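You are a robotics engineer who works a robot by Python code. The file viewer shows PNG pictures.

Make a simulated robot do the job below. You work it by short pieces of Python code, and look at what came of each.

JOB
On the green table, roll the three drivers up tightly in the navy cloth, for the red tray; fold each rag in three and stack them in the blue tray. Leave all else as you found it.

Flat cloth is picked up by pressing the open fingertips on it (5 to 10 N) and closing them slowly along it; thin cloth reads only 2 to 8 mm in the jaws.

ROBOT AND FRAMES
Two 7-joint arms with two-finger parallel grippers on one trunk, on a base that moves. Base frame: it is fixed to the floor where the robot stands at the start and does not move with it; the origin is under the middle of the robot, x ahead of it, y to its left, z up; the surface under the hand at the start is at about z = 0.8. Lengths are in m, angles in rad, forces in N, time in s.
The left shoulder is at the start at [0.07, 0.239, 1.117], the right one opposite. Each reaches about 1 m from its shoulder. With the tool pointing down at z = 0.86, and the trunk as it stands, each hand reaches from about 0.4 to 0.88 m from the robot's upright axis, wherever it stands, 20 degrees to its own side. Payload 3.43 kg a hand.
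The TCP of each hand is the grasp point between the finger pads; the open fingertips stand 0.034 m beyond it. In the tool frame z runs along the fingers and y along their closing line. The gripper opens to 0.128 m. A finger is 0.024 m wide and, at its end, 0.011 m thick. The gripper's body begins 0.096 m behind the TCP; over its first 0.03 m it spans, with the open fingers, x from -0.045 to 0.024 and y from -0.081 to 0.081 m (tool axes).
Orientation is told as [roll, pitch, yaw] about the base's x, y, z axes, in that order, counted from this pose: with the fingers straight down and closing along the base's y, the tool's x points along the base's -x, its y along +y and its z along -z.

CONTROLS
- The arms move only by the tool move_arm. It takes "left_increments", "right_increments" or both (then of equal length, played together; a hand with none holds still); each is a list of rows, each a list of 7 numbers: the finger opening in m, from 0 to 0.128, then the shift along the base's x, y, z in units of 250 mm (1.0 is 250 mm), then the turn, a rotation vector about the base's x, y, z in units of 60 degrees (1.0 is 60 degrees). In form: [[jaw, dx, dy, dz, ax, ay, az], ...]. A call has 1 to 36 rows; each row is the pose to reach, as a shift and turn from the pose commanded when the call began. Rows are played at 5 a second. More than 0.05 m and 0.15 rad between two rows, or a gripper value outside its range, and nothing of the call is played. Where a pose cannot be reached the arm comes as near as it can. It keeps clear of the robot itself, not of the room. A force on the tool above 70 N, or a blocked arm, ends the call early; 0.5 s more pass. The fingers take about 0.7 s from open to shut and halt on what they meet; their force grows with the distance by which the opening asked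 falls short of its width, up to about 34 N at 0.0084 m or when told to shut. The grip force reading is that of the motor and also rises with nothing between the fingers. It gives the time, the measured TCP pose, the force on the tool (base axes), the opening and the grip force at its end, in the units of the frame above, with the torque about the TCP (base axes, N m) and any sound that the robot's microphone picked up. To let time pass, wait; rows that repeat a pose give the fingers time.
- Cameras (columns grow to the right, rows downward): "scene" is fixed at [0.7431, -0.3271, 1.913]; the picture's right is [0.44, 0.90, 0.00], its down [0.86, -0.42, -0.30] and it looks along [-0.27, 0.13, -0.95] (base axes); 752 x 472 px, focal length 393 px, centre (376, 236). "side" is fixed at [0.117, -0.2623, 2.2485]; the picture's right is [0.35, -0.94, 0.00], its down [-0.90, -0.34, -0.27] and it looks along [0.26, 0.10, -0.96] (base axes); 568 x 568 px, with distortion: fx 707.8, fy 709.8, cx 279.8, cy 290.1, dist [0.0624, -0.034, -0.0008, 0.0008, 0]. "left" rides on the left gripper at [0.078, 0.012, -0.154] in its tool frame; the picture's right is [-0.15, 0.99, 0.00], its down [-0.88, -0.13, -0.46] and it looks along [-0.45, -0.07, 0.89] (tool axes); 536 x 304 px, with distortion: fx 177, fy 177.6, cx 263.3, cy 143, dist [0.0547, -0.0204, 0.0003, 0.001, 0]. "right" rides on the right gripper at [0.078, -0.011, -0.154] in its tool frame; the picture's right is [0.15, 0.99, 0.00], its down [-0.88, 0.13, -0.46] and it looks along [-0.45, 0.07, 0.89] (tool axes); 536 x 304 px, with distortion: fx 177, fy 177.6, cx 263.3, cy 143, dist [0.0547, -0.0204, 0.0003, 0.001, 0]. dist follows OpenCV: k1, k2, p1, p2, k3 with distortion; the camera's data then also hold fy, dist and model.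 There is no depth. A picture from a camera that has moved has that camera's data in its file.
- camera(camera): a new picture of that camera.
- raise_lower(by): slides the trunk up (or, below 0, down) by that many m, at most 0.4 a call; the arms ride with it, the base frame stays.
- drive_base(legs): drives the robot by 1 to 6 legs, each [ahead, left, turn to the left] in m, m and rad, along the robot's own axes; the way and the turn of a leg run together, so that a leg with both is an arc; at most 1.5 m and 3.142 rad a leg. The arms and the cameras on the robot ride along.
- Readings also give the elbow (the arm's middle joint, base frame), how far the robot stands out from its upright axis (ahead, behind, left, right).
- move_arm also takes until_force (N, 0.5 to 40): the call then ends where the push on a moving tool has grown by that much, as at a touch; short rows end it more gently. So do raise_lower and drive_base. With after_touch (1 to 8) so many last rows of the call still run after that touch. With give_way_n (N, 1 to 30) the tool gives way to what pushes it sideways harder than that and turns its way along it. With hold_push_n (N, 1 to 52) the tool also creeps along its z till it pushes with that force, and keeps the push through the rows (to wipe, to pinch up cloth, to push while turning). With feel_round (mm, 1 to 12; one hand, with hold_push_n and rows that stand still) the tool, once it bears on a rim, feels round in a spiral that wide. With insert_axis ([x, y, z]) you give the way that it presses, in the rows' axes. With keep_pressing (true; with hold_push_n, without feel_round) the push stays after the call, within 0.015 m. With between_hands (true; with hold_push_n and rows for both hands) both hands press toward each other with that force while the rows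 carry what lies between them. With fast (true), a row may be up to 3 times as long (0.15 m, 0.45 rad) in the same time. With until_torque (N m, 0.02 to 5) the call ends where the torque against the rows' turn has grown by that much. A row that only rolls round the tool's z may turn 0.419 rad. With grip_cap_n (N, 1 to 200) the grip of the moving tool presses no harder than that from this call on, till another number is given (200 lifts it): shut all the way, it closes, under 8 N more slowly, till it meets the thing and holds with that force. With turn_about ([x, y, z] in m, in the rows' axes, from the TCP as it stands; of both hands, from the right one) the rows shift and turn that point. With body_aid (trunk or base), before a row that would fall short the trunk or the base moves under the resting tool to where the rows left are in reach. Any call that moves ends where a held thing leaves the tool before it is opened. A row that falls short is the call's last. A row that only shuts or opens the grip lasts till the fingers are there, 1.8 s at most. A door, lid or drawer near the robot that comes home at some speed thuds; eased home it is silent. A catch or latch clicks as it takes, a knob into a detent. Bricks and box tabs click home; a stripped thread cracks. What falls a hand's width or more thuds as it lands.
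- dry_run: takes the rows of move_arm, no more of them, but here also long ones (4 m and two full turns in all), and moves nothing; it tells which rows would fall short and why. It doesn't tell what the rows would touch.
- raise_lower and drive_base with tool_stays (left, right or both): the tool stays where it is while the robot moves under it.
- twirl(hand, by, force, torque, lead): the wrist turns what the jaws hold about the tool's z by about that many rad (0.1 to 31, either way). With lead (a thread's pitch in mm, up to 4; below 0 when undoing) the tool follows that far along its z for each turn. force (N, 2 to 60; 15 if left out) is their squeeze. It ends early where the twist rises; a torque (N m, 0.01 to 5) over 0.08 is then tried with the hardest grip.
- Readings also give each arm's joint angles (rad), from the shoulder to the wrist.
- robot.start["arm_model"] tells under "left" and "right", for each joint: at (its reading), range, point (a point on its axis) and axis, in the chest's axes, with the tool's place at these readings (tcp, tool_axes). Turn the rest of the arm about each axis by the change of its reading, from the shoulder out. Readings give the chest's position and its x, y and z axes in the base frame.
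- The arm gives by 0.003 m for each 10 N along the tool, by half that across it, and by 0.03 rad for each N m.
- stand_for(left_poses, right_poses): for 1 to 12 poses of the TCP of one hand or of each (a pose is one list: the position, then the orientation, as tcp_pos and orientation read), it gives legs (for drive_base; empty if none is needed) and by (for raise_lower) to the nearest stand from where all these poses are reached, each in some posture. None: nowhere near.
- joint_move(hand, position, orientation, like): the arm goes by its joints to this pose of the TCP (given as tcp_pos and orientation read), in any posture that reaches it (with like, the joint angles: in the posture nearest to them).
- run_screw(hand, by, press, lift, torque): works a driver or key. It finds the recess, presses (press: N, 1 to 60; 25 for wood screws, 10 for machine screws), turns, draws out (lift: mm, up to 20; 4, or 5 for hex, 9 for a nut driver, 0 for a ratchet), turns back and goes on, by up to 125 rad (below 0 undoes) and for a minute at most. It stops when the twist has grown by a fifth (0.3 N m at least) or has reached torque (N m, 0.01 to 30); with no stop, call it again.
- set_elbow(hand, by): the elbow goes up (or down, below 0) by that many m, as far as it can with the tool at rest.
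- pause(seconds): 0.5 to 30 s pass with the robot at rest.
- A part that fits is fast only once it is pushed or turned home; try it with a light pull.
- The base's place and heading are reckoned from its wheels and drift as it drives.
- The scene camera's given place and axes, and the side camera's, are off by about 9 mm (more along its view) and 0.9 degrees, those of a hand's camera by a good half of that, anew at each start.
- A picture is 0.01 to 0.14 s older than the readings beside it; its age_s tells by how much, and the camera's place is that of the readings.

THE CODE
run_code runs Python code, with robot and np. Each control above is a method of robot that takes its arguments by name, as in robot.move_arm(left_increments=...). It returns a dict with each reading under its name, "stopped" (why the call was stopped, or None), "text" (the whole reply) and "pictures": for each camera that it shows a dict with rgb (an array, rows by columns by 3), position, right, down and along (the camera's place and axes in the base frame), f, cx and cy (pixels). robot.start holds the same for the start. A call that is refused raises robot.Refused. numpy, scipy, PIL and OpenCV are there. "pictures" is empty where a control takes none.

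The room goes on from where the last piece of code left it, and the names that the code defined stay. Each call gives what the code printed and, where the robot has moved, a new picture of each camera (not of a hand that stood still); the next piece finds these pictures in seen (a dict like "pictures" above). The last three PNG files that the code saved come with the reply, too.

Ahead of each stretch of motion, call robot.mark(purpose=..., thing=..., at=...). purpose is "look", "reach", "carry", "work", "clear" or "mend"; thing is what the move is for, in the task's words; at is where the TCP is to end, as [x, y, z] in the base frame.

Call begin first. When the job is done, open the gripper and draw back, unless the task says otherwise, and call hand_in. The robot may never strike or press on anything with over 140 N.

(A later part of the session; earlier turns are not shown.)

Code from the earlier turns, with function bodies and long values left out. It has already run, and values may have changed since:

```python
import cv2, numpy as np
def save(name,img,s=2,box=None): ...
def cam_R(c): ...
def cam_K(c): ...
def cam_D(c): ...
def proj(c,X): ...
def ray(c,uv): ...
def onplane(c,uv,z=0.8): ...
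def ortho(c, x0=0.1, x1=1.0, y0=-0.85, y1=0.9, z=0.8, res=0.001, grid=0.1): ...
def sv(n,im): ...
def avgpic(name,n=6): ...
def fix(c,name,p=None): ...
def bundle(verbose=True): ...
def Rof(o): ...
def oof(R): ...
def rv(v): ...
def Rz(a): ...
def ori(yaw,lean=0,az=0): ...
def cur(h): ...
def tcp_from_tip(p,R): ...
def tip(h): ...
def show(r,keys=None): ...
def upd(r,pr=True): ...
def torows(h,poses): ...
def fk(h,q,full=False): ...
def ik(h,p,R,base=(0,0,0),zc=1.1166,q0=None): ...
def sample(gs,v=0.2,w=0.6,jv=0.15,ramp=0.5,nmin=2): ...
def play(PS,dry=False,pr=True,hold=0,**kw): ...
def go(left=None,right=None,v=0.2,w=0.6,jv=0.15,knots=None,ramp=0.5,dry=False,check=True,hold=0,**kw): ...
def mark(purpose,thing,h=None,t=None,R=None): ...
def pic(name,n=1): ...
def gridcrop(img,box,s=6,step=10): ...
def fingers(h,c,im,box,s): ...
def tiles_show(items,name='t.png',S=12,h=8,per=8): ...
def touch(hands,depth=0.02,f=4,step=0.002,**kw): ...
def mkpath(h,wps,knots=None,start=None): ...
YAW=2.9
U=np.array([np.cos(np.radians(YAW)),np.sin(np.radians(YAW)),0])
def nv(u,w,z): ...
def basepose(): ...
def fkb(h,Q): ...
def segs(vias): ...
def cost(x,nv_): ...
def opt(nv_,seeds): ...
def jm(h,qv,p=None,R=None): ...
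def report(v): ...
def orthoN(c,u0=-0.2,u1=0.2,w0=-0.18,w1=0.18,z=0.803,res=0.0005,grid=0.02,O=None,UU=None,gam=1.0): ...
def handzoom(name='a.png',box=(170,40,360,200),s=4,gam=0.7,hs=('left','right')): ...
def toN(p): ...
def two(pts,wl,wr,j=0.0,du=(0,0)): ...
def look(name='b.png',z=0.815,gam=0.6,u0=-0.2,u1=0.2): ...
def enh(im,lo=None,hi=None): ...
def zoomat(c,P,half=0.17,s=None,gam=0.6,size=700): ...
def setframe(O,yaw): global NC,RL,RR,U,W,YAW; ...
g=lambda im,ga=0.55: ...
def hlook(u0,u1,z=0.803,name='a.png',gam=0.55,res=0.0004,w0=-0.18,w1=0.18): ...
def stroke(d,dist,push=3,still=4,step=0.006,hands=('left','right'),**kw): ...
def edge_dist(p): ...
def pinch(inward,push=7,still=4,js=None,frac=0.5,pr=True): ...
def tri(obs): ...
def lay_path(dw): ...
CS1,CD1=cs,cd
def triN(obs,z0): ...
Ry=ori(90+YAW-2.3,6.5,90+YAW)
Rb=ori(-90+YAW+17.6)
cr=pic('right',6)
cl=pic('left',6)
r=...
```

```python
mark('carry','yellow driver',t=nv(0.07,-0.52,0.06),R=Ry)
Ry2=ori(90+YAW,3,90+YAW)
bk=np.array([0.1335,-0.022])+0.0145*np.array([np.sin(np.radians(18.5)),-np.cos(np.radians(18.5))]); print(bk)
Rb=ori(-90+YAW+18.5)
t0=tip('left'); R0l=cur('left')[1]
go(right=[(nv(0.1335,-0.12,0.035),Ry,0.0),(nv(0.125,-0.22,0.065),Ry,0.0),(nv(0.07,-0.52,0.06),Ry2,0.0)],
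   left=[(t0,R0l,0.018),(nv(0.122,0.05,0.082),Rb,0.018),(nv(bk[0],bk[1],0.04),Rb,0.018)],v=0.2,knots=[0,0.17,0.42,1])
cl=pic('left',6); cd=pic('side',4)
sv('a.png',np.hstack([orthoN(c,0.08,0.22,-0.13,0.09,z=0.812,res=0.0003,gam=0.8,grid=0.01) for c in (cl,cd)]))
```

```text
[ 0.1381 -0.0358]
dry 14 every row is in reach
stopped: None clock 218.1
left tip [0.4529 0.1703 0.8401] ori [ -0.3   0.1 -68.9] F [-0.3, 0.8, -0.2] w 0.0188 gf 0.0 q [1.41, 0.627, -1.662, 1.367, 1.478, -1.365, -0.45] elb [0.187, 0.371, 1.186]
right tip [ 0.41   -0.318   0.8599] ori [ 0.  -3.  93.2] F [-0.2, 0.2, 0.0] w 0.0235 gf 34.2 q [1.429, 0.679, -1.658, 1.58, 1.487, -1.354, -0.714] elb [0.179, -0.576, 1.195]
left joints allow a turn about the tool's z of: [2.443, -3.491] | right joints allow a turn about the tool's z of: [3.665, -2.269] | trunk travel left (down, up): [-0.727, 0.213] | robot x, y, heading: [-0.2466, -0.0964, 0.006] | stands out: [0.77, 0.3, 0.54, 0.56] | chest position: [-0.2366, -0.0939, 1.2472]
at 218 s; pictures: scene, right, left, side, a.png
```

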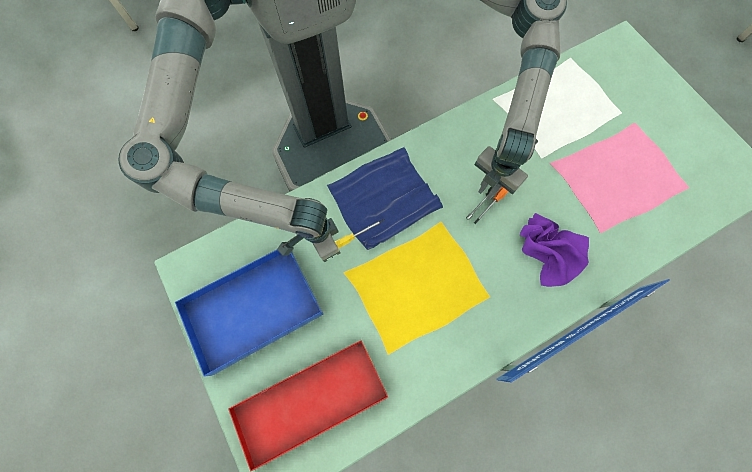

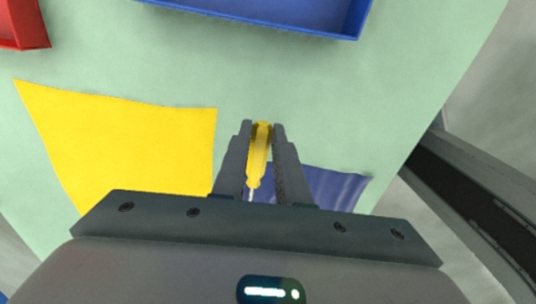

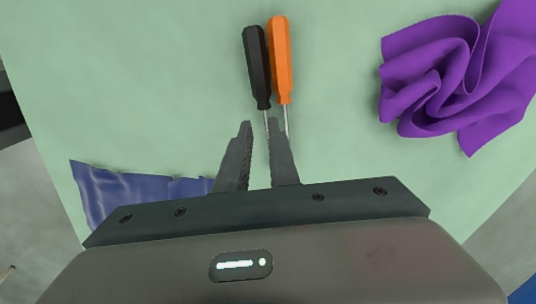

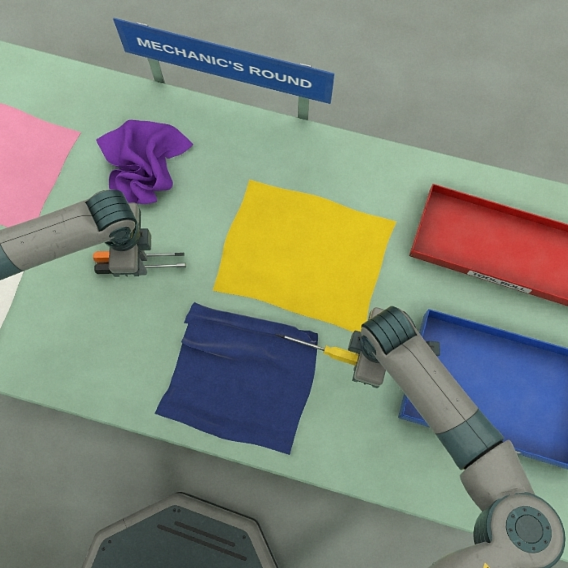

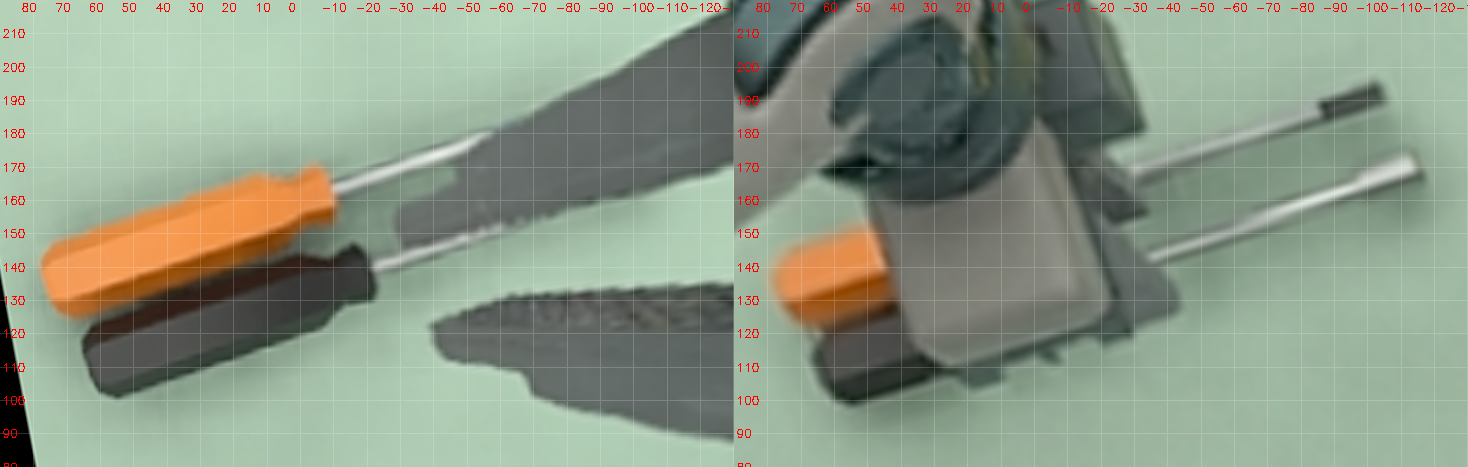

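```python
Rb=ori(-90+YAW+17.5); gb=(0.1438,-0.0365)
mark('reach','black driver',t=nv(*gb,0.005),R=Rb)
r=go(left=[(nv(*gb,0.026),Rb,0.015),(nv(*gb,0.005),Rb,0.015)],v=0.07)
p=tcp_from_tip(nv(*gb,0.005),Rb)
r=play({'left':[(p,Rb,0.0)]*3})
print(r['left_width'])
if 0.002<r['left_width']<0.008:
    RLn=ori(-90+YAW); UB=-0.037; WG=-0.309
    mark('carry','black driver',t=nv(UB,WG,0.007),R=RLn)
    go(left=[(nv(gb[0]-0.003,gb[1],0.03),Rb,0.0),(nv(0.06,-0.15,0.055),ori(-90+YAW+9),0.0),(nv(UB+0.003,WG+0.008,0.028),RLn,0.0),(nv(UB,WG,0.007),RLn,0.0)],v=0.16)
    cl=pic('left',4); cd=pic('side',4); cs=pic('scene',4)
    sv('a.png',np.hstack([orthoN(c,-0.16,0.06,-0.45,-0.14,z=0.812,res=0.0005,gam=0.6) for c in (cl,cd,cs)]))
```

```text
dry 6 every row is in reach
stopped: None clock 219.9
left tip [0.4586 0.1682 0.8045] ori [  0.3   0.1 -69.4] F [-1.2, 0.7, 0.2] w 0.0157 gf 0.1 q [1.377, 0.597, -1.698, 1.312, 1.463, -1.3, -0.473] elb [0.191, 0.361, 1.17]
right tip [ 0.4098 -0.3181  0.86  ] ori [ 0.  -3.  93.3] F [-0.3, 0.0, -0.5] w 0.0235 gf 34.1 q [1.431, 0.679, -1.656, 1.581, 1.489, -1.356, -0.714] elb [0.179, -0.576, 1.194]
left joints allow a turn about the tool's z of: [2.443, -3.491] | trunk travel left (down, up): [-0.727, 0.213] | robot x, y, heading: [-0.2466, -0.0964, 0.006] | stands out: [0.77, 0.3, 0.53, 0.56] | chest position: [-0.2368, -0.094, 1.2456]
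stopped: None clock 220.5
left tip [0.459  0.1689 0.8051] ori [ -0.1  -0.2 -69.4] F [-0.9, 0.1, 0.4] w 0.0048 gf 33.7 q [1.375, 0.599, -1.693, 1.306, 1.473, -1.3, -0.483] elb [0.19, 0.361, 1.17]
right tip [ 0.4099 -0.318   0.8599] ori [ 0.  -3.  93.3] F [0.0, 0.1, -0.1] w 0.0235 gf 34.0 q [1.431, 0.679, -1.656, 1.581, 1.489, -1.356, -0.714] elb [0.179, -0.576, 1.194]
left joints allow a turn about the tool's z of: [2.443, -3.491] | trunk travel left (down, up): [-0.727, 0.213] | robot x, y, heading: [-0.2466, -0.0964, 0.006] | stands out: [0.77, 0.3, 0.53, 0.56] | chest position: [-0.2367, -0.094, 1.2456]
0.0048
dry 15 every row is in reach
stopped: None clock 224.7
left tip [ 0.2922 -0.1126  0.8075] ori [ -0.1   0.1 -87.3] F [-1.2, 0.6, -0.1] w 0.0048 gf 34.1 q [1.356, 0.234, -1.747, 1.717, 1.325, -1.384, -0.002] elb [0.239, 0.215, 1.151]
right tip [ 0.4099 -0.3189  0.8597] ori [ 0.  -3.  93.2] F [0.1, 0.4, 0.0] w 0.0232 gf 33.5 q [1.431, 0.679, -1.656, 1.581, 1.489, -1.356, -0.714] elb [0.179, -0.576, 1.194]
left joints allow a turn about the tool's z of: [2.967, -3.316] | trunk travel left (down, up): [-0.727, 0.213] | robot x, y, heading: [-0.2466, -0.0964, 0.006] | stands out: [0.72, 0.3, 0.37, 0.56] | chest position: [-0.237, -0.0952, 1.2463]
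at 225 s; pictures: scene, left, side, a.png
```

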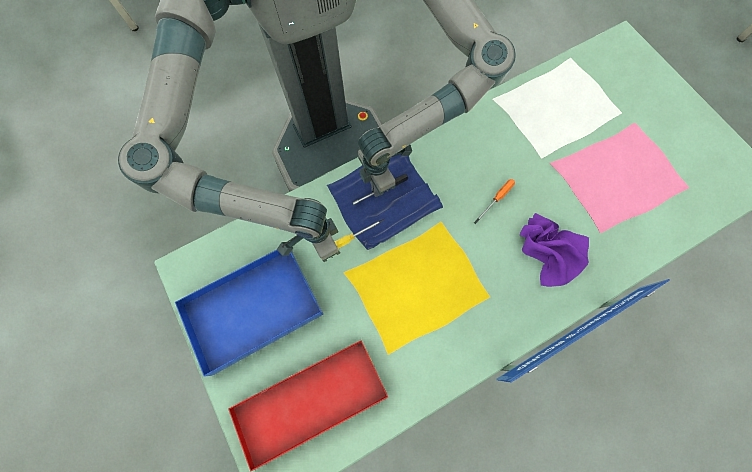

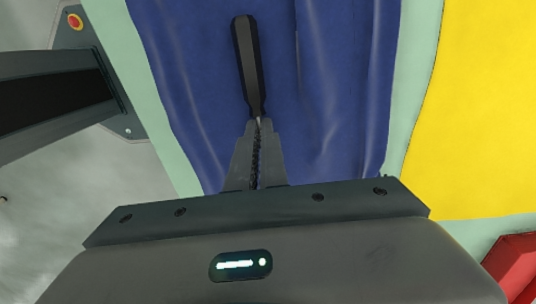

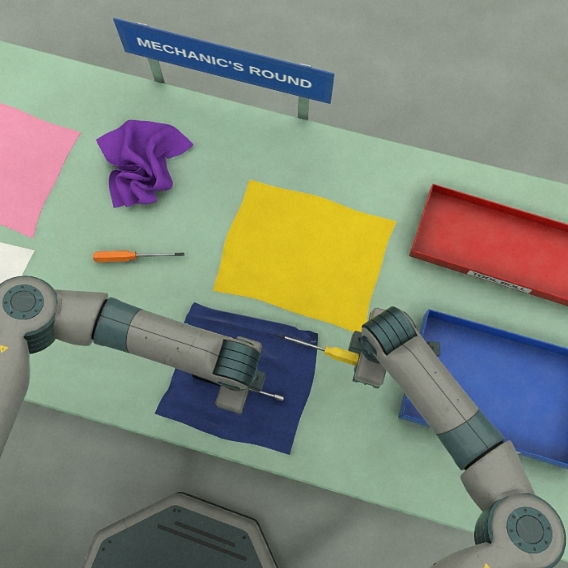

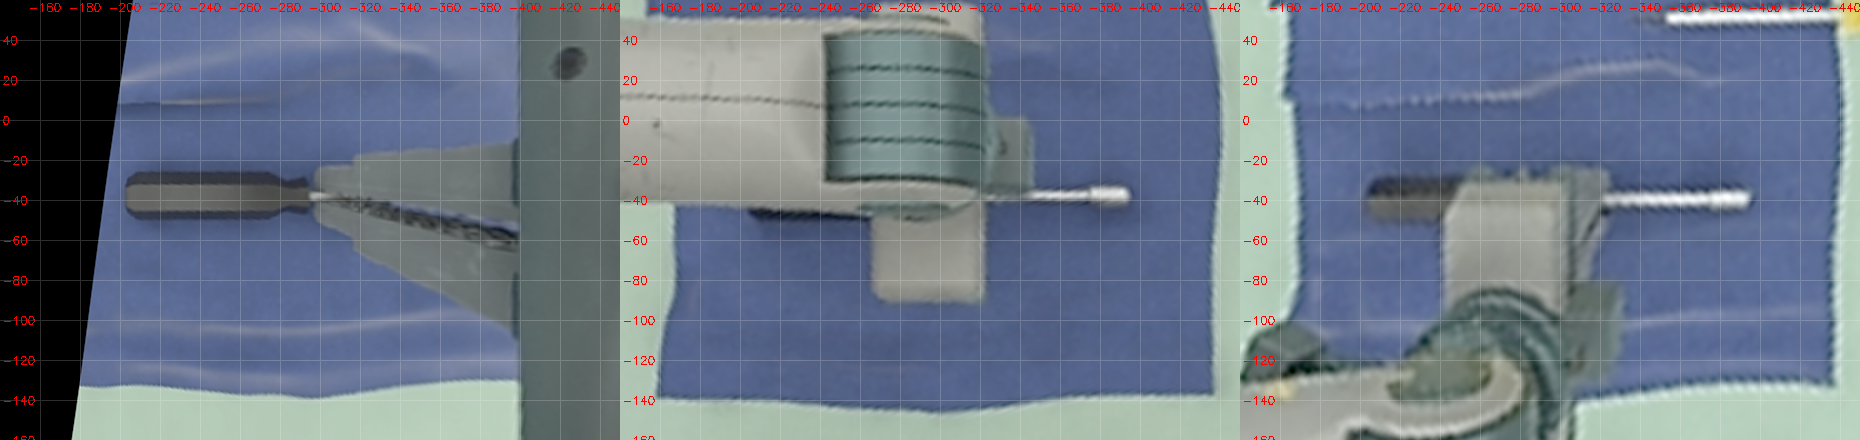

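```python
p=cur('left')[0]
mark('clear','black driver',t=nv(UB,WG,0.04),R=RLn)
play({'left':[(p,RLn,0.016)]*2},pr=False)
Ro=ori(-90+YAW+18); go_=(0.1672,-0.0245)
mark('reach','orange driver',t=nv(*go_,0.005),R=Ro)
go(left=[(nv(UB+0.002,WG+0.004,0.035),RLn,0.016),(nv(0.06,-0.16,0.06),ori(-90+YAW+9),0.016),(nv(*go_,0.032),Ro,0.016)],v=0.2)
cl=pic('left',6); cd=pic('side',4)
sv('a.png',np.hstack([orthoN(c,0.1,0.22,-0.13,0.09,z=0.812,res=0.0003,gam=0.8,grid=0.01) for c in (cl,cd)]))
sv('b.png',np.hstack([orthoN(c,-0.16,0.14,-0.45,-0.14,z=0.812,res=0.0005,gam=0.6) for c in (cd,pic('scene',4))]))
```

```text
dry 13 every row is in reach
stopped: None clock 229.0
left tip [0.4825 0.1822 0.832 ] ori [  0.3  -0.3 -68.7] F [-0.9, 0.5, 0.3] w 0.0157 gf 0.0 q [1.4, 0.586, -1.653, 1.229, 1.489, -1.347, -0.545] elb [0.195, 0.357, 1.18]
right tip [ 0.4099 -0.3181  0.8598] ori [ 0.  -3.  93.3] F [-0.3, -0.3, -0.1] w 0.0232 gf 34.1 q [1.431, 0.679, -1.656, 1.581, 1.489, -1.356, -0.714] elb [0.179, -0.576, 1.194]
left joints allow a turn about the tool's z of: [2.443, -3.491] | trunk travel left (down, up): [-0.727, 0.213] | robot x, y, heading: [-0.2466, -0.0964, 0.006] | stands out: [0.8, 0.3, 0.52, 0.56] | chest position: [-0.2367, -0.0941, 1.2455]
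at 229 s; pictures: scene, left, side, a.png, b.png
```

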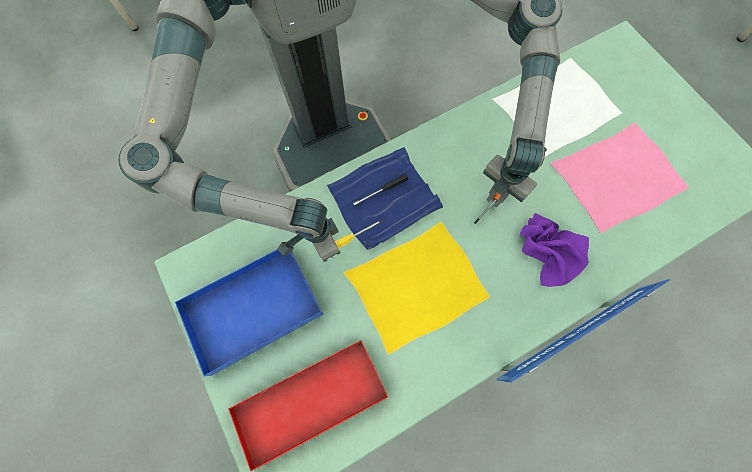

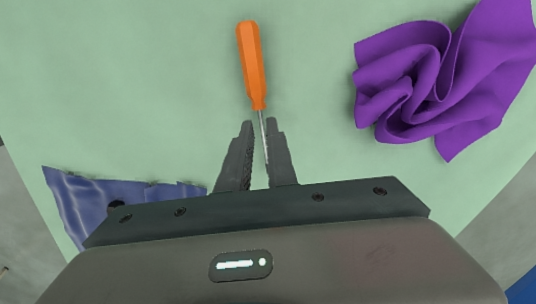

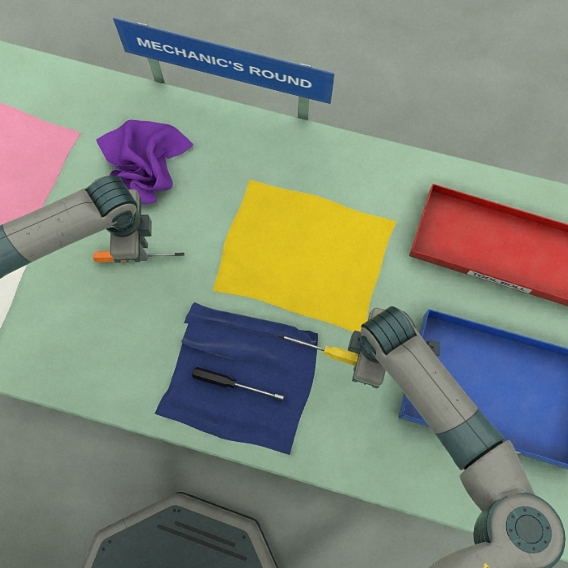

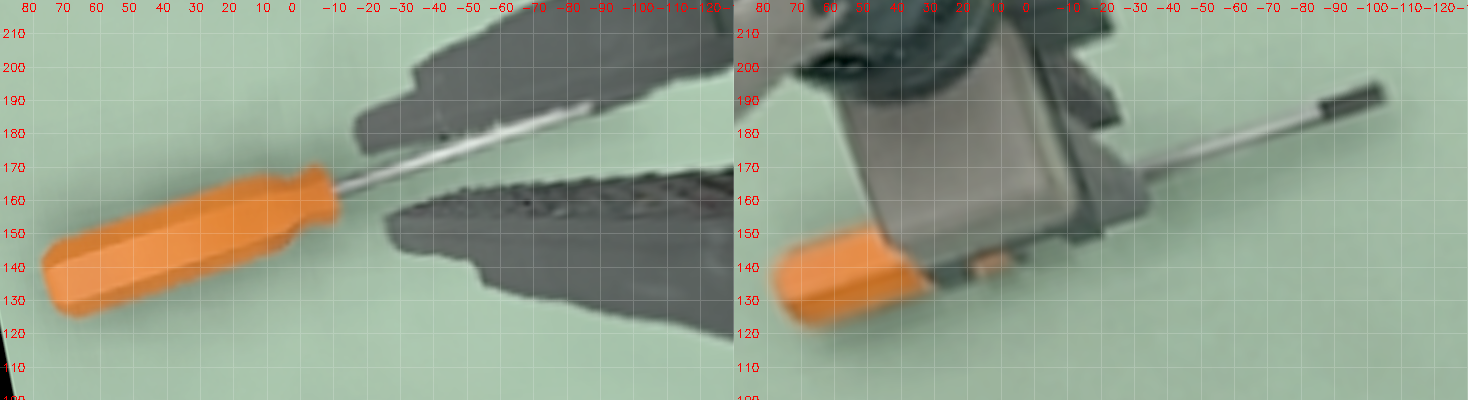

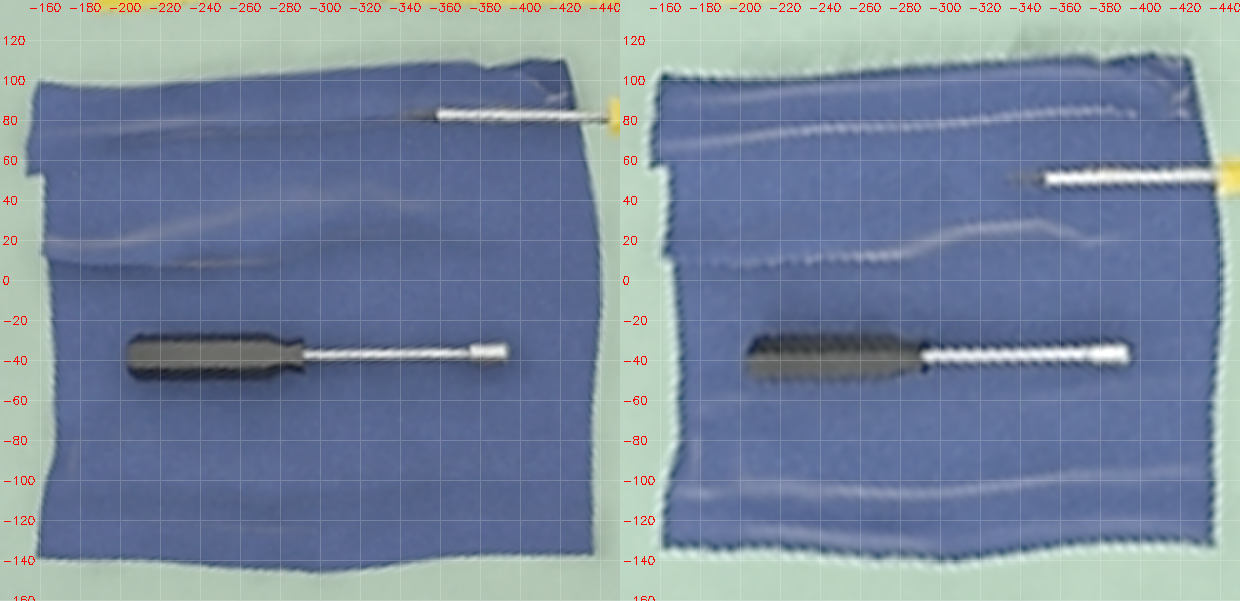

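```python
go_=(0.1675,-0.0252)
r=go(left=[(nv(*go_,0.005),Ro,0.016)],v=0.07,pr=False)
p=tcp_from_tip(nv(*go_,0.005),Ro)
r=play({'left':[(p,Ro,0.0)]*3})
print(r['left_width'])
if 0.002<r['left_width']<0.008:
    UO=-0.0108; RLo=ori(-90+YAW+0.4)
    mark('carry','orange driver',t=nv(UO,WG,0.007),R=RLo)
    go(left=[(nv(go_[0]-0.003,go_[1],0.03),Ro,0.0),(nv(0.085,-0.15,0.058),ori(-90+YAW+9),0.0),(nv(UO+0.004,WG+0.004,0.034),RLo,0.0),(nv(UO,WG,0.007),RLo,0.0)],v=0.15)
    cl=pic('left',4); cd=pic('side',4); cs=pic('scene',4)
    sv('a.png',np.hstack([orthoN(c,-0.1,0.06,-0.45,-0.14,z=0.812,res=0.0005,gam=0.6) for c in (cl,cd,cs)]))
```

```text
dry 4 every row is in reach
stopped: None clock 231.0
left tip [0.4833 0.1805 0.805 ] ori [ -0.2   0.1 -69.2] F [-1.0, 0.5, 0.4] w 0.0045 gf 33.9 q [1.372, 0.56, -1.679, 1.178, 1.492, -1.309, -0.574] elb [0.198, 0.347, 1.168]
right tip [ 0.4099 -0.318   0.8598] ori [ 0.  -3.  93.3] F [-0.3, -0.4, -0.2] w 0.0232 gf 34.3 q [1.431, 0.679, -1.656, 1.581, 1.489, -1.356, -0.714] elb [0.179, -0.576, 1.194]
left joints allow a turn about the tool's z of: [2.269, -3.491] | trunk travel left (down, up): [-0.727, 0.213] | robot x, y, heading: [-0.2466, -0.0964, 0.006] | stands out: [0.8, 0.3, 0.52, 0.56] | chest position: [-0.2366, -0.0941, 1.2461]
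0.0045
dry 16 every row is in reach
stopped: None clock 235.2
left tip [ 0.3179 -0.1111  0.8076] ori [  0.   -0.2 -86.4] F [-0.1, -0.3, -0.1] w 0.0045 gf 33.7 q [1.358, 0.23, -1.733, 1.639, 1.339, -1.374, -0.061] elb [0.24, 0.213, 1.152]
right tip [ 0.4099 -0.3189  0.8597] ori [ 0.  -3.  93.3] F [-0.2, -0.2, -0.3] w 0.0232 gf 34.3 q [1.429, 0.679, -1.656, 1.58, 1.487, -1.354, -0.714] elb [0.179, -0.576, 1.195]
left joints allow a turn about the tool's z of: [2.967, -3.316] | trunk travel left (down, up): [-0.727, 0.213] | robot x, y, heading: [-0.2466, -0.0964, 0.006] | stands out: [0.72, 0.3, 0.37, 0.56] | chest position: [-0.2369, -0.0952, 1.2469]
at 235 s; pictures: scene, left, side, a.png
```

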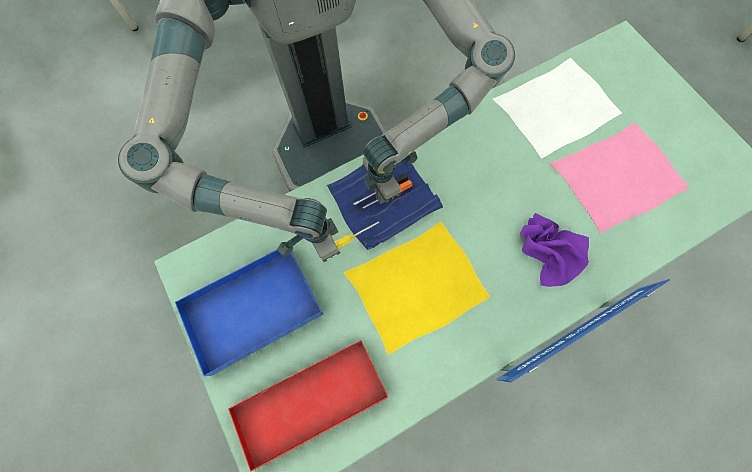

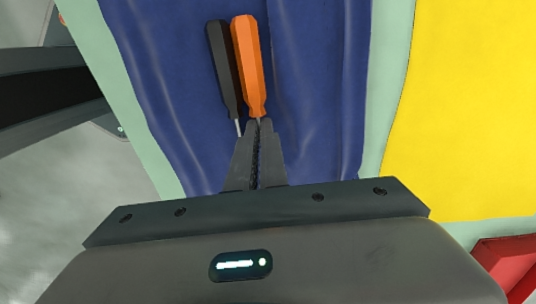

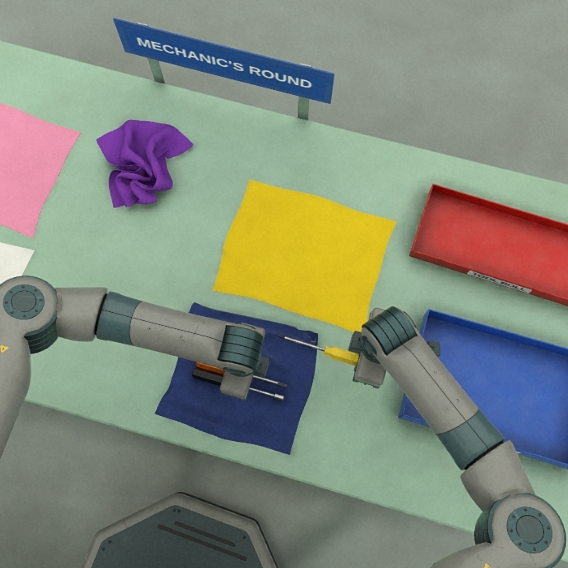

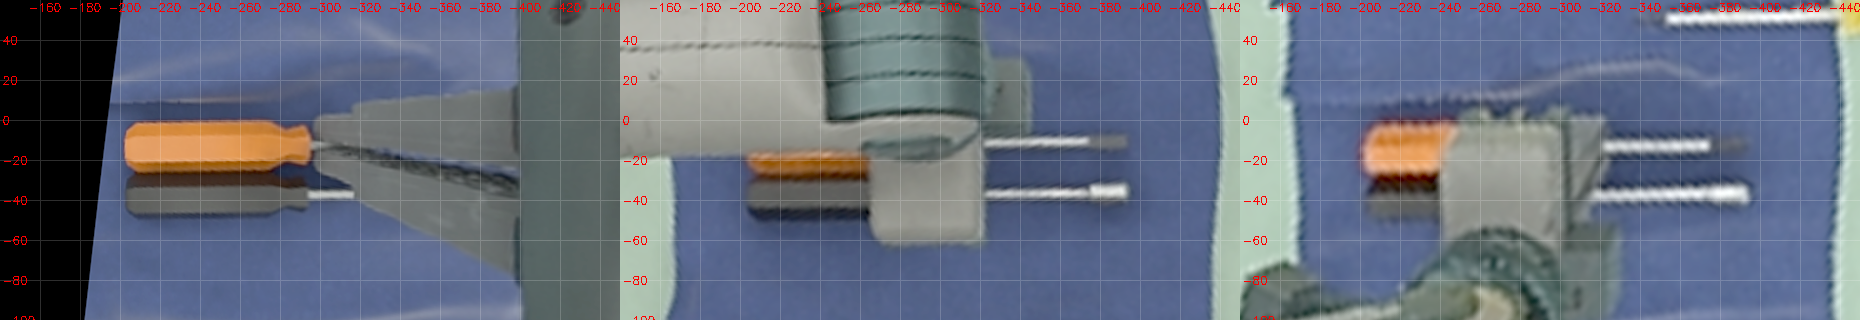

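```python
p=cur('left')[0]
mark('clear','orange driver',t=nv(-0.14,-0.18,0.04),R=RLn)
play({'left':[(p,RLo,0.014)]*2},pr=False)
UG=-0.0243; WY=-0.383; Ry3=ori(90+YAW+0.4,-1.5,90+YAW)
mark('carry','yellow driver',t=nv(UG,WY,0.0195),R=Ry3)
tr=tip('right'); Rr0=cur('right')[1]
go(left=[(nv(UO,WG+0.002,0.04),RLo,0.014),(nv(-0.09,-0.21,0.06),RLn,0.022),(nv(-0.14,-0.18,0.04),RLn,0.025),(nv(-0.142,-0.18,0.035),RLn,0.025)],
   right=[(tr,Rr0,0.0),(nv(0.03,-0.47,0.06),ori(90+YAW,1,90+YAW),0.0),(nv(UG+0.002,WY-0.005,0.042),Ry3,0.0),(nv(UG,WY,0.026),Ry3,0.0)],v=0.16,knots=[0,0.18,0.52,0.86,1])
cr=pic('right',4); cd=pic('side',4); cs=pic('scene',4)
sv('a.png',np.hstack([orthoN(c,-0.1,0.06,-0.45,-0.14,z=0.82,res=0.0005,gam=0.6) for c in (cr,cd,cs)]))
```

```text
dry 12 every row is in reach
stopped: None clock 239.3
left tip [0.1808 0.0108 0.8348] ori [  0.3   0.3 -86.8] F [-1.0, 0.0, 0.9] w 0.0235 gf 0.1 q [1.367, 0.546, -1.78, 2.244, 1.227, -1.445, 0.222] elb [0.199, 0.342, 1.162]
right tip [ 0.3089 -0.1849  0.8265] ori [ 0.   1.6 93.3] F [0.1, 0.2, -0.3] w 0.0232 gf 34.0 q [1.386, 0.469, -1.726, 1.836, 1.333, -1.412, -0.223] elb [0.217, -0.497, 1.168]
left joints allow a turn about the tool's z of: [3.316, -2.967] | right joints allow a turn about the tool's z of: [3.316, -2.793] | trunk travel left (down, up): [-0.727, 0.213] | robot x, y, heading: [-0.2466, -0.0964, 0.006] | stands out: [0.62, 0.3, 0.51, 0.47] | chest position: [-0.2375, -0.0939, 1.2459]
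at 239 s; pictures: scene, right, left, side, a.png
```

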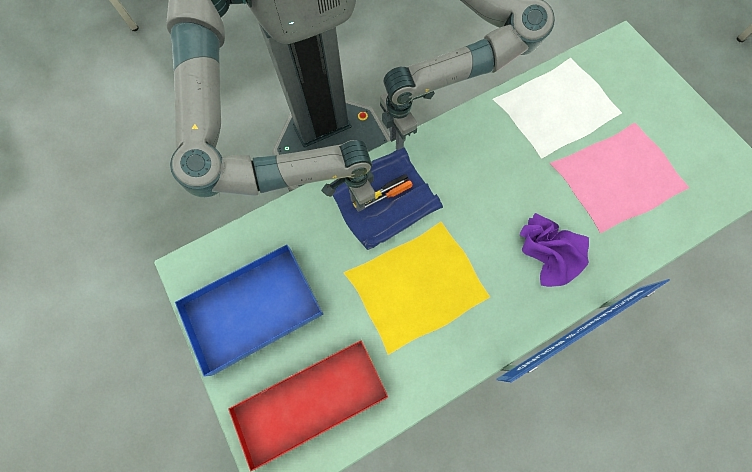

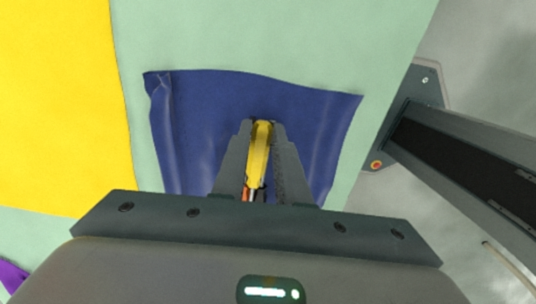

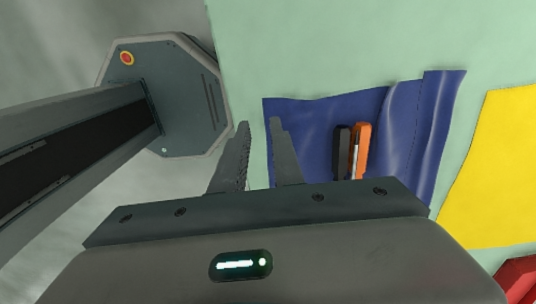

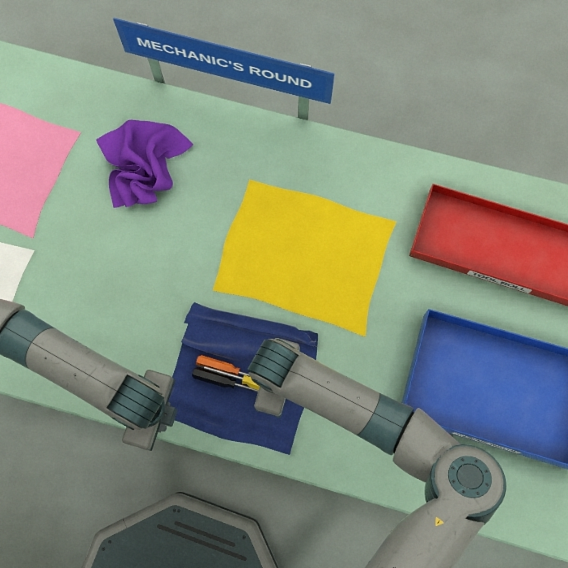

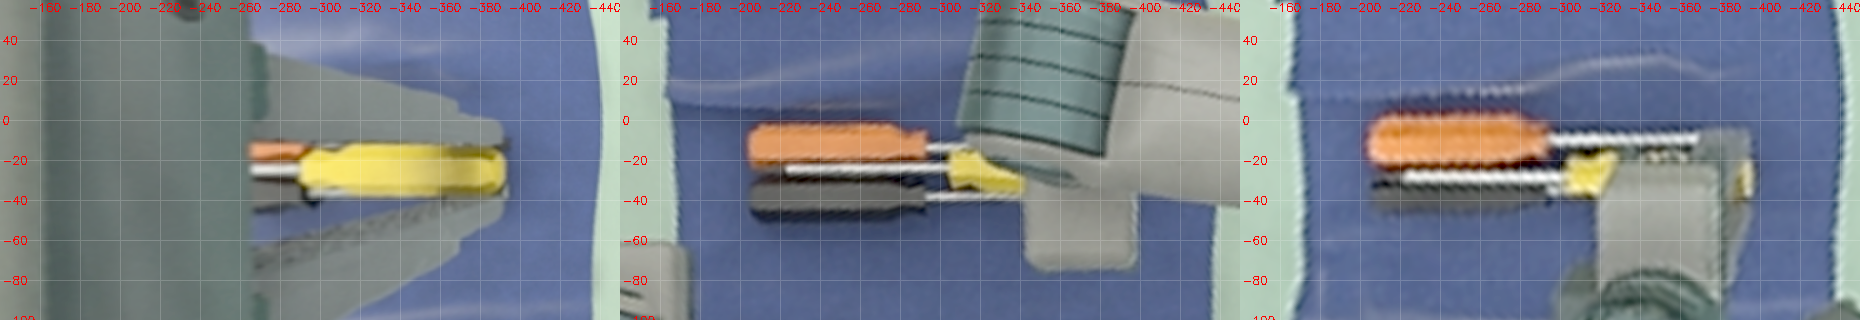

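```python
go(right=[(nv(UG,WY,0.0195),Ry3,0.0)],v=0.05,pr=False,check=False)
p=tcp_from_tip(nv(UG,WY,0.0195),Ry3)
mark('clear','yellow driver',t=nv(UG,WY,0.05),R=Ry3)
play({'right':[(p,Ry3,0.024),(p,Ry3,0.032),(p,Ry3,0.032)]},pr=False)
RRn=ori(90+YAW); wl,wr=-0.176,-0.420
mark('reach','navy cloth',t=nv(-0.12,wr,0.004),R=RRn)
go(right=[(nv(UG-0.002,WY-0.003,0.046),Ry3,0.032),(nv(-0.08,-0.41,0.05),RRn,0.026),(nv(-0.12,wr,0.025),RRn,0.022)],
   left=[(nv(-0.138,-0.179,0.034),RLn,0.025),(nv(-0.13,-0.178,0.03),RLn,0.022),(nv(-0.121,wl,0.025),RLn,0.022)],v=0.14)
hlook(-0.17,0.03,w0=-0.46,w1=-0.13,res=0.0004,z=0.802)
sv('b.png',np.hstack([orthoN(pic(c,4),-0.16,0.14,-0.45,-0.14,z=0.815,res=0.0005,gam=0.6) for c in ('side','scene')]))
```

```text
dry 8 every row is in reach
stopped: None clock 242.7
left tip [0.2016 0.0162 0.8252] ori [ -0.1  -0.2 -87.3] F [-1.5, -0.2, 0.4] w 0.0235 gf 0.1 q [1.36, 0.565, -1.78, 2.178, 1.232, -1.412, 0.131] elb [0.195, 0.349, 1.161]
right tip [ 0.2154 -0.2278  0.8254] ori [ 0.  -0.1 92.8] F [0.2, 0.0, 0.0] w 0.0221 gf 0.0 q [1.353, 0.63, -1.763, 2.164, 1.237, -1.41, -0.038] elb [0.183, -0.559, 1.162]
left joints allow a turn about the tool's z of: [3.316, -3.142] | right joints allow a turn about the tool's z of: [3.316, -3.142] | trunk travel left (down, up): [-0.727, 0.213] | robot x, y, heading: [-0.2466, -0.0964, 0.006] | stands out: [0.53, 0.3, 0.52, 0.54] | chest position: [-0.2379, -0.0941, 1.2465]
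at 243 s; pictures: scene, right, left, side, a.png, b.png
```

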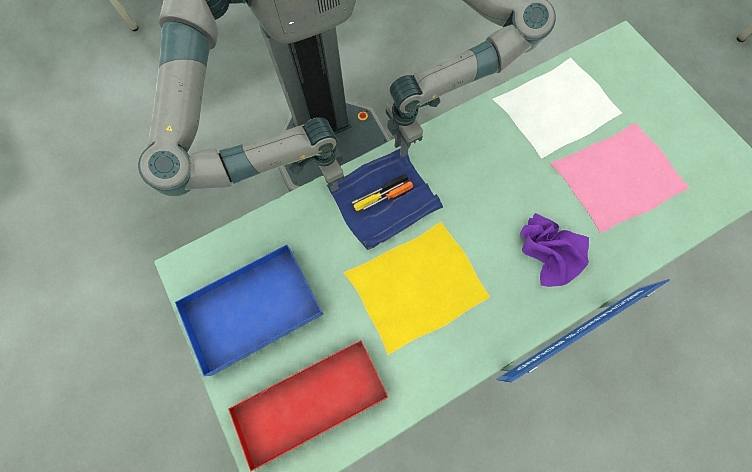

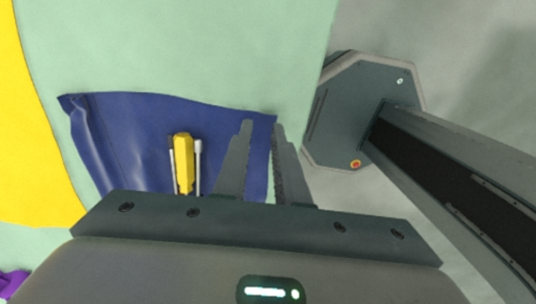

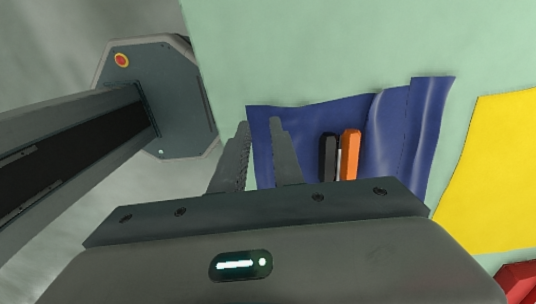

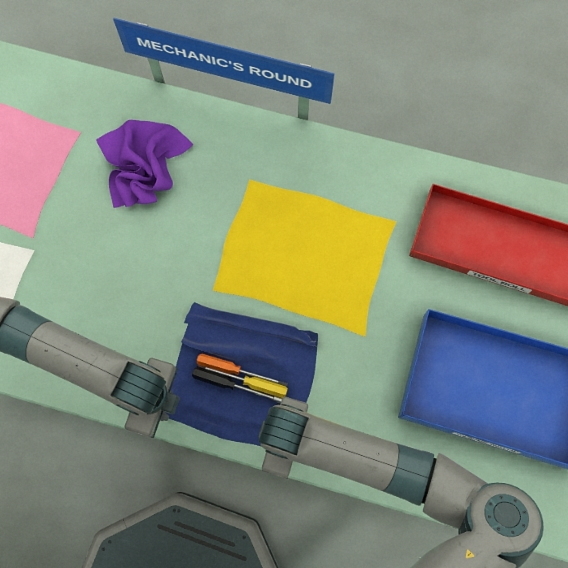

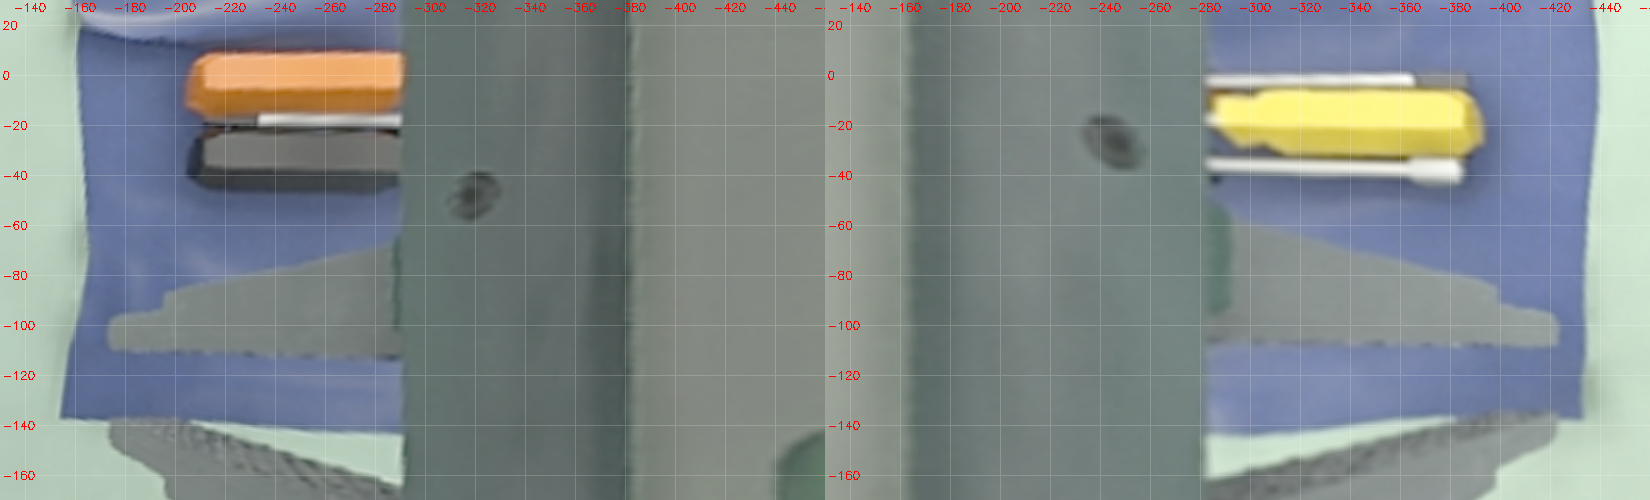

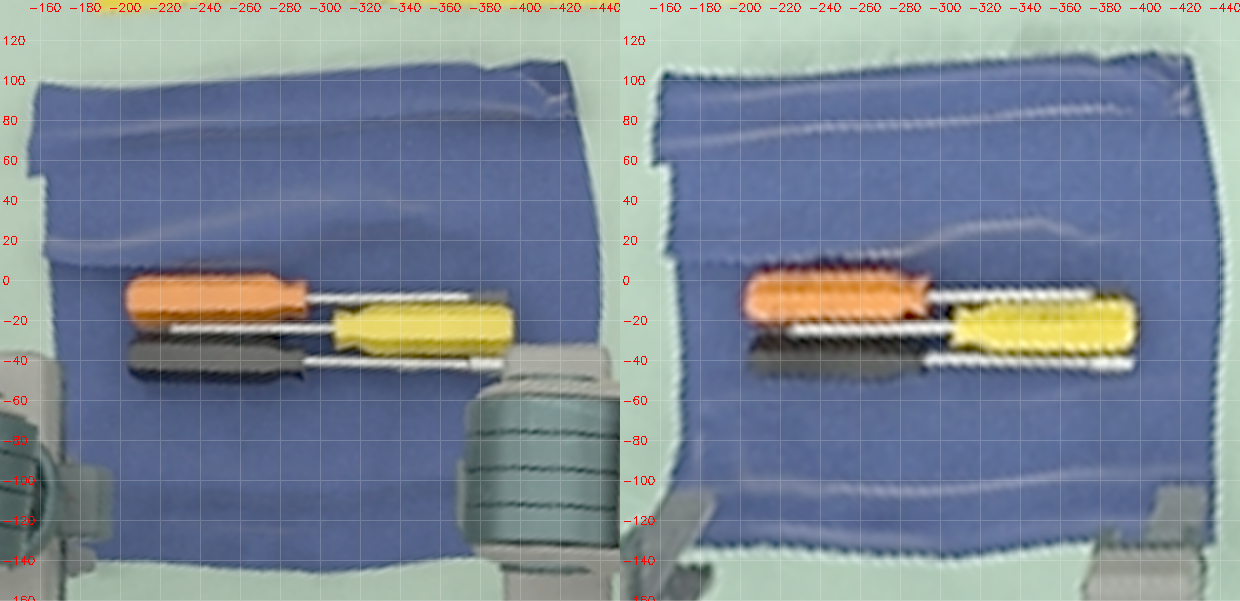

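```python
go(left=[(nv(-0.1212,wl,0.004),RLn,0.022)],right=[(nv(-0.12,wr,0.004),RRn,0.022)],v=0.08,pr=False,check=False)
mark('work','navy cloth',t=nv(-0.11,wr,0.001),R=RRn)
pinch({'left':U,'right':U},push=6,still=3,js=[0.018,0.013,0.0],frac=0.5)
print(toN(tip('left')),toN(tip('right')))
handzoom('a.png',box=(200,80,330,170),s=7,gam=0.55)
```

```text
stopped: None clock 245.7
left tip [0.2105 0.0162 0.8011] ori [  0.    0.2 -87.4] F [-1.9, -0.2, 4.7] w 0.0017 gf 33.7 q [1.335, 0.552, -1.812, 2.121, 1.201, -1.377, 0.101] elb [0.195, 0.344, 1.15]
right tip [ 0.2231 -0.2263  0.8012] ori [ 0.2  0.  92.8] F [-1.8, -0.4, 7.5] w 0.0017 gf 33.9 q [1.316, 0.618, -1.775, 2.107, 1.206, -1.382, -0.072] elb [0.183, -0.554, 1.147]
left joints allow a turn about the tool's z of: [3.316, -3.142] | right joints allow a turn about the tool's z of: [3.316, -3.142] | trunk travel left (down, up): [-0.727, 0.213] | robot x, y, heading: [-0.2466, -0.0964, 0.006] | stands out: [0.53, 0.3, 0.51, 0.54] | chest position: [-0.2389, -0.0942, 1.2463]
[-0.1122 -0.1763  0.0011] [-0.1119 -0.4192  0.0012]
at 246 s; pictures: scene, right, left, side, a.png
```

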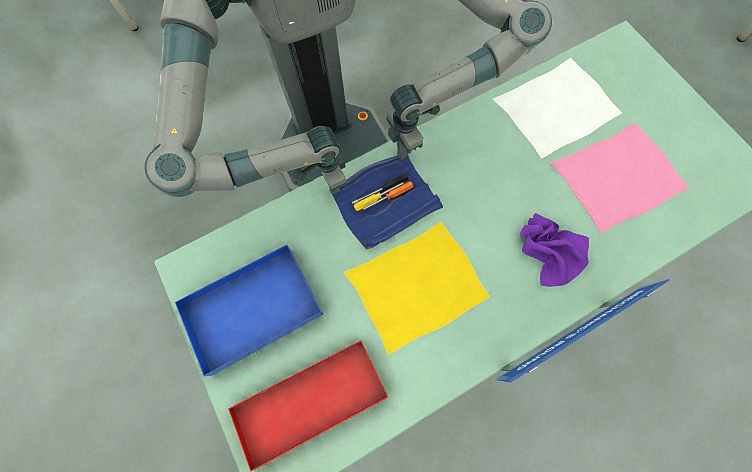

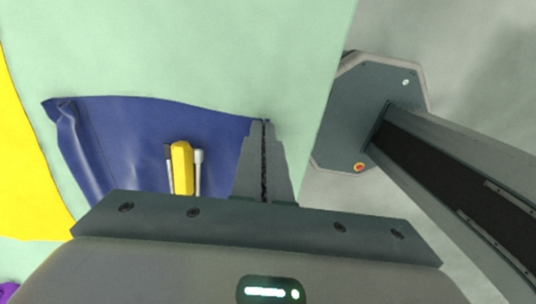

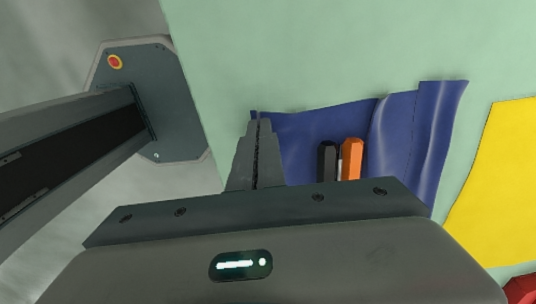

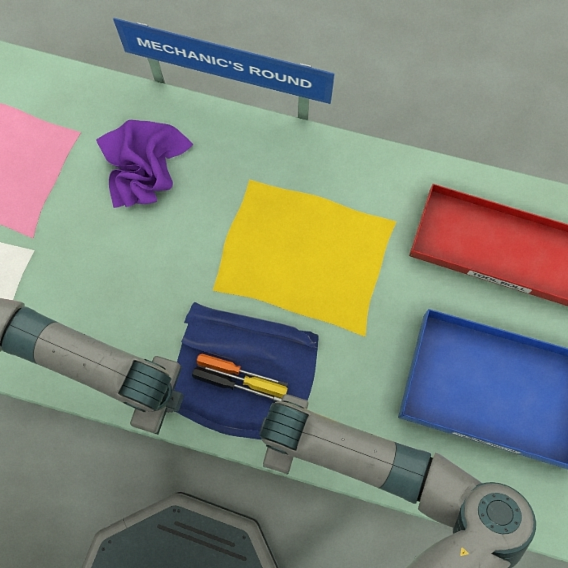

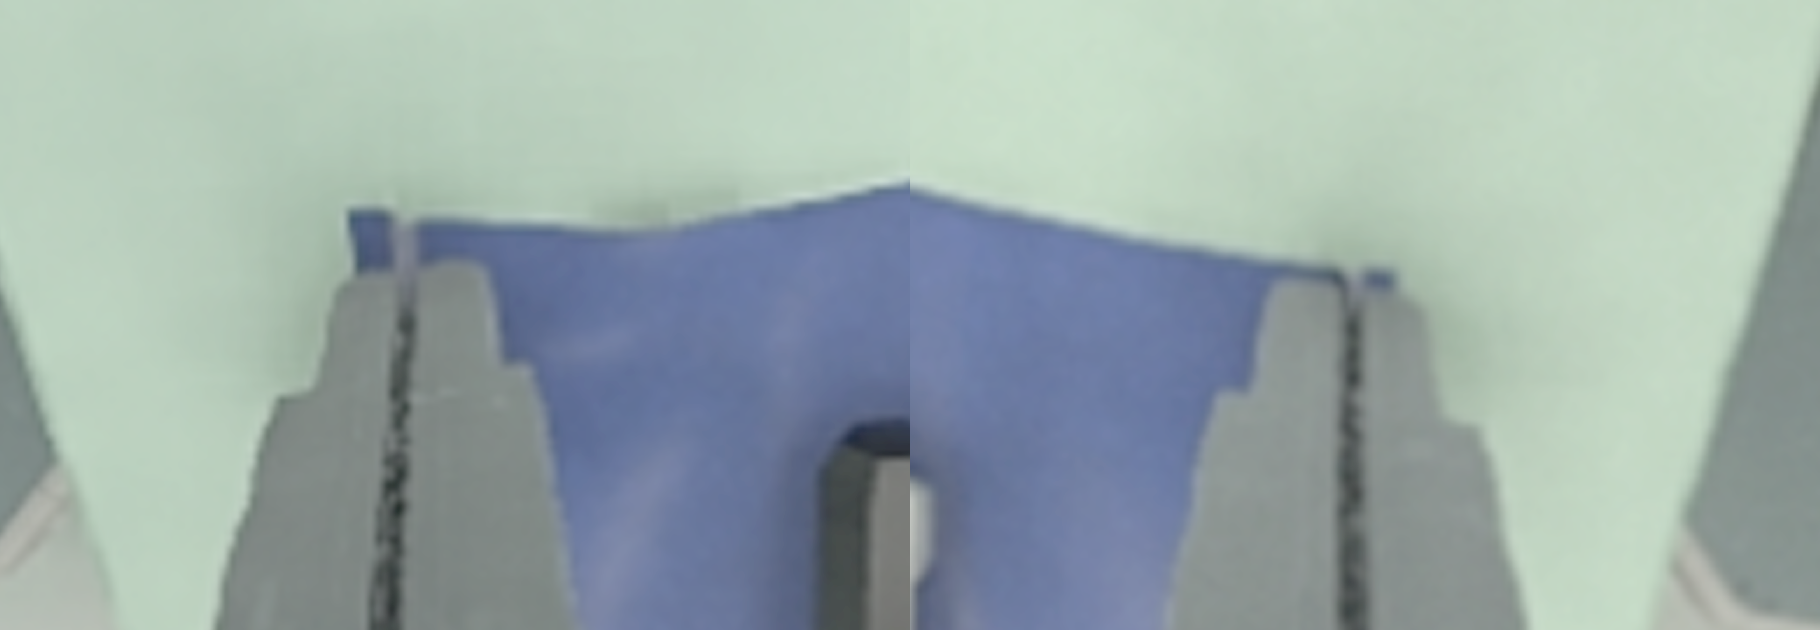

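```python
mark('work','navy cloth',t=nv(-0.002,wr,0.024),R=ori(90+YAW,-35,YAW))
P=[(-0.109,0.02,0),(-0.092,0.047,-3),(-0.052,0.065,-12),(-0.018,0.052,-25),(-0.002,0.025,-35)]
go(**two(P,wl,wr),v=0.08,w=0.45)
handzoom('a.png',box=(170,60,360,190),s=5,gam=0.55)
sv('b.png',np.hstack([orthoN(pic(c,4),-0.16,0.14,-0.45,-0.14,z=0.82,res=0.0005,gam=0.6) for c in ('side','scene')]))
```

```text
dry 14 every row is in reach
stopped: None clock 249.9
left tip [0.3213 0.023  0.8228] ori [-34.9   0.2 -86.9] F [0.6, 0.1, 1.6] w 0.0017 gf 33.8 q [1.326, 0.316, -1.688, 1.126, 1.901, -1.696, -0.712] elb [0.23, 0.249, 1.143]
right tip [ 0.3341 -0.222   0.8222] ori [34.8 -0.1 93. ] F [-0.1, 0.9, 0.9] w 0.0017 gf 33.8 q [1.319, 0.291, -1.667, 1.061, 1.843, -1.758, -0.84] elb [0.234, -0.424, 1.14]
left joints allow a turn about the tool's z of: [2.269, -4.014] | right joints allow a turn about the tool's z of: [4.014, -2.094] | trunk travel left (down, up): [-0.727, 0.213] | robot x, y, heading: [-0.2466, -0.0964, 0.006] | stands out: [0.8, 0.3, 0.42, 0.41] | chest position: [-0.2364, -0.094, 1.2466]
at 250 s; pictures: scene, right, left, side, a.png, b.png
```

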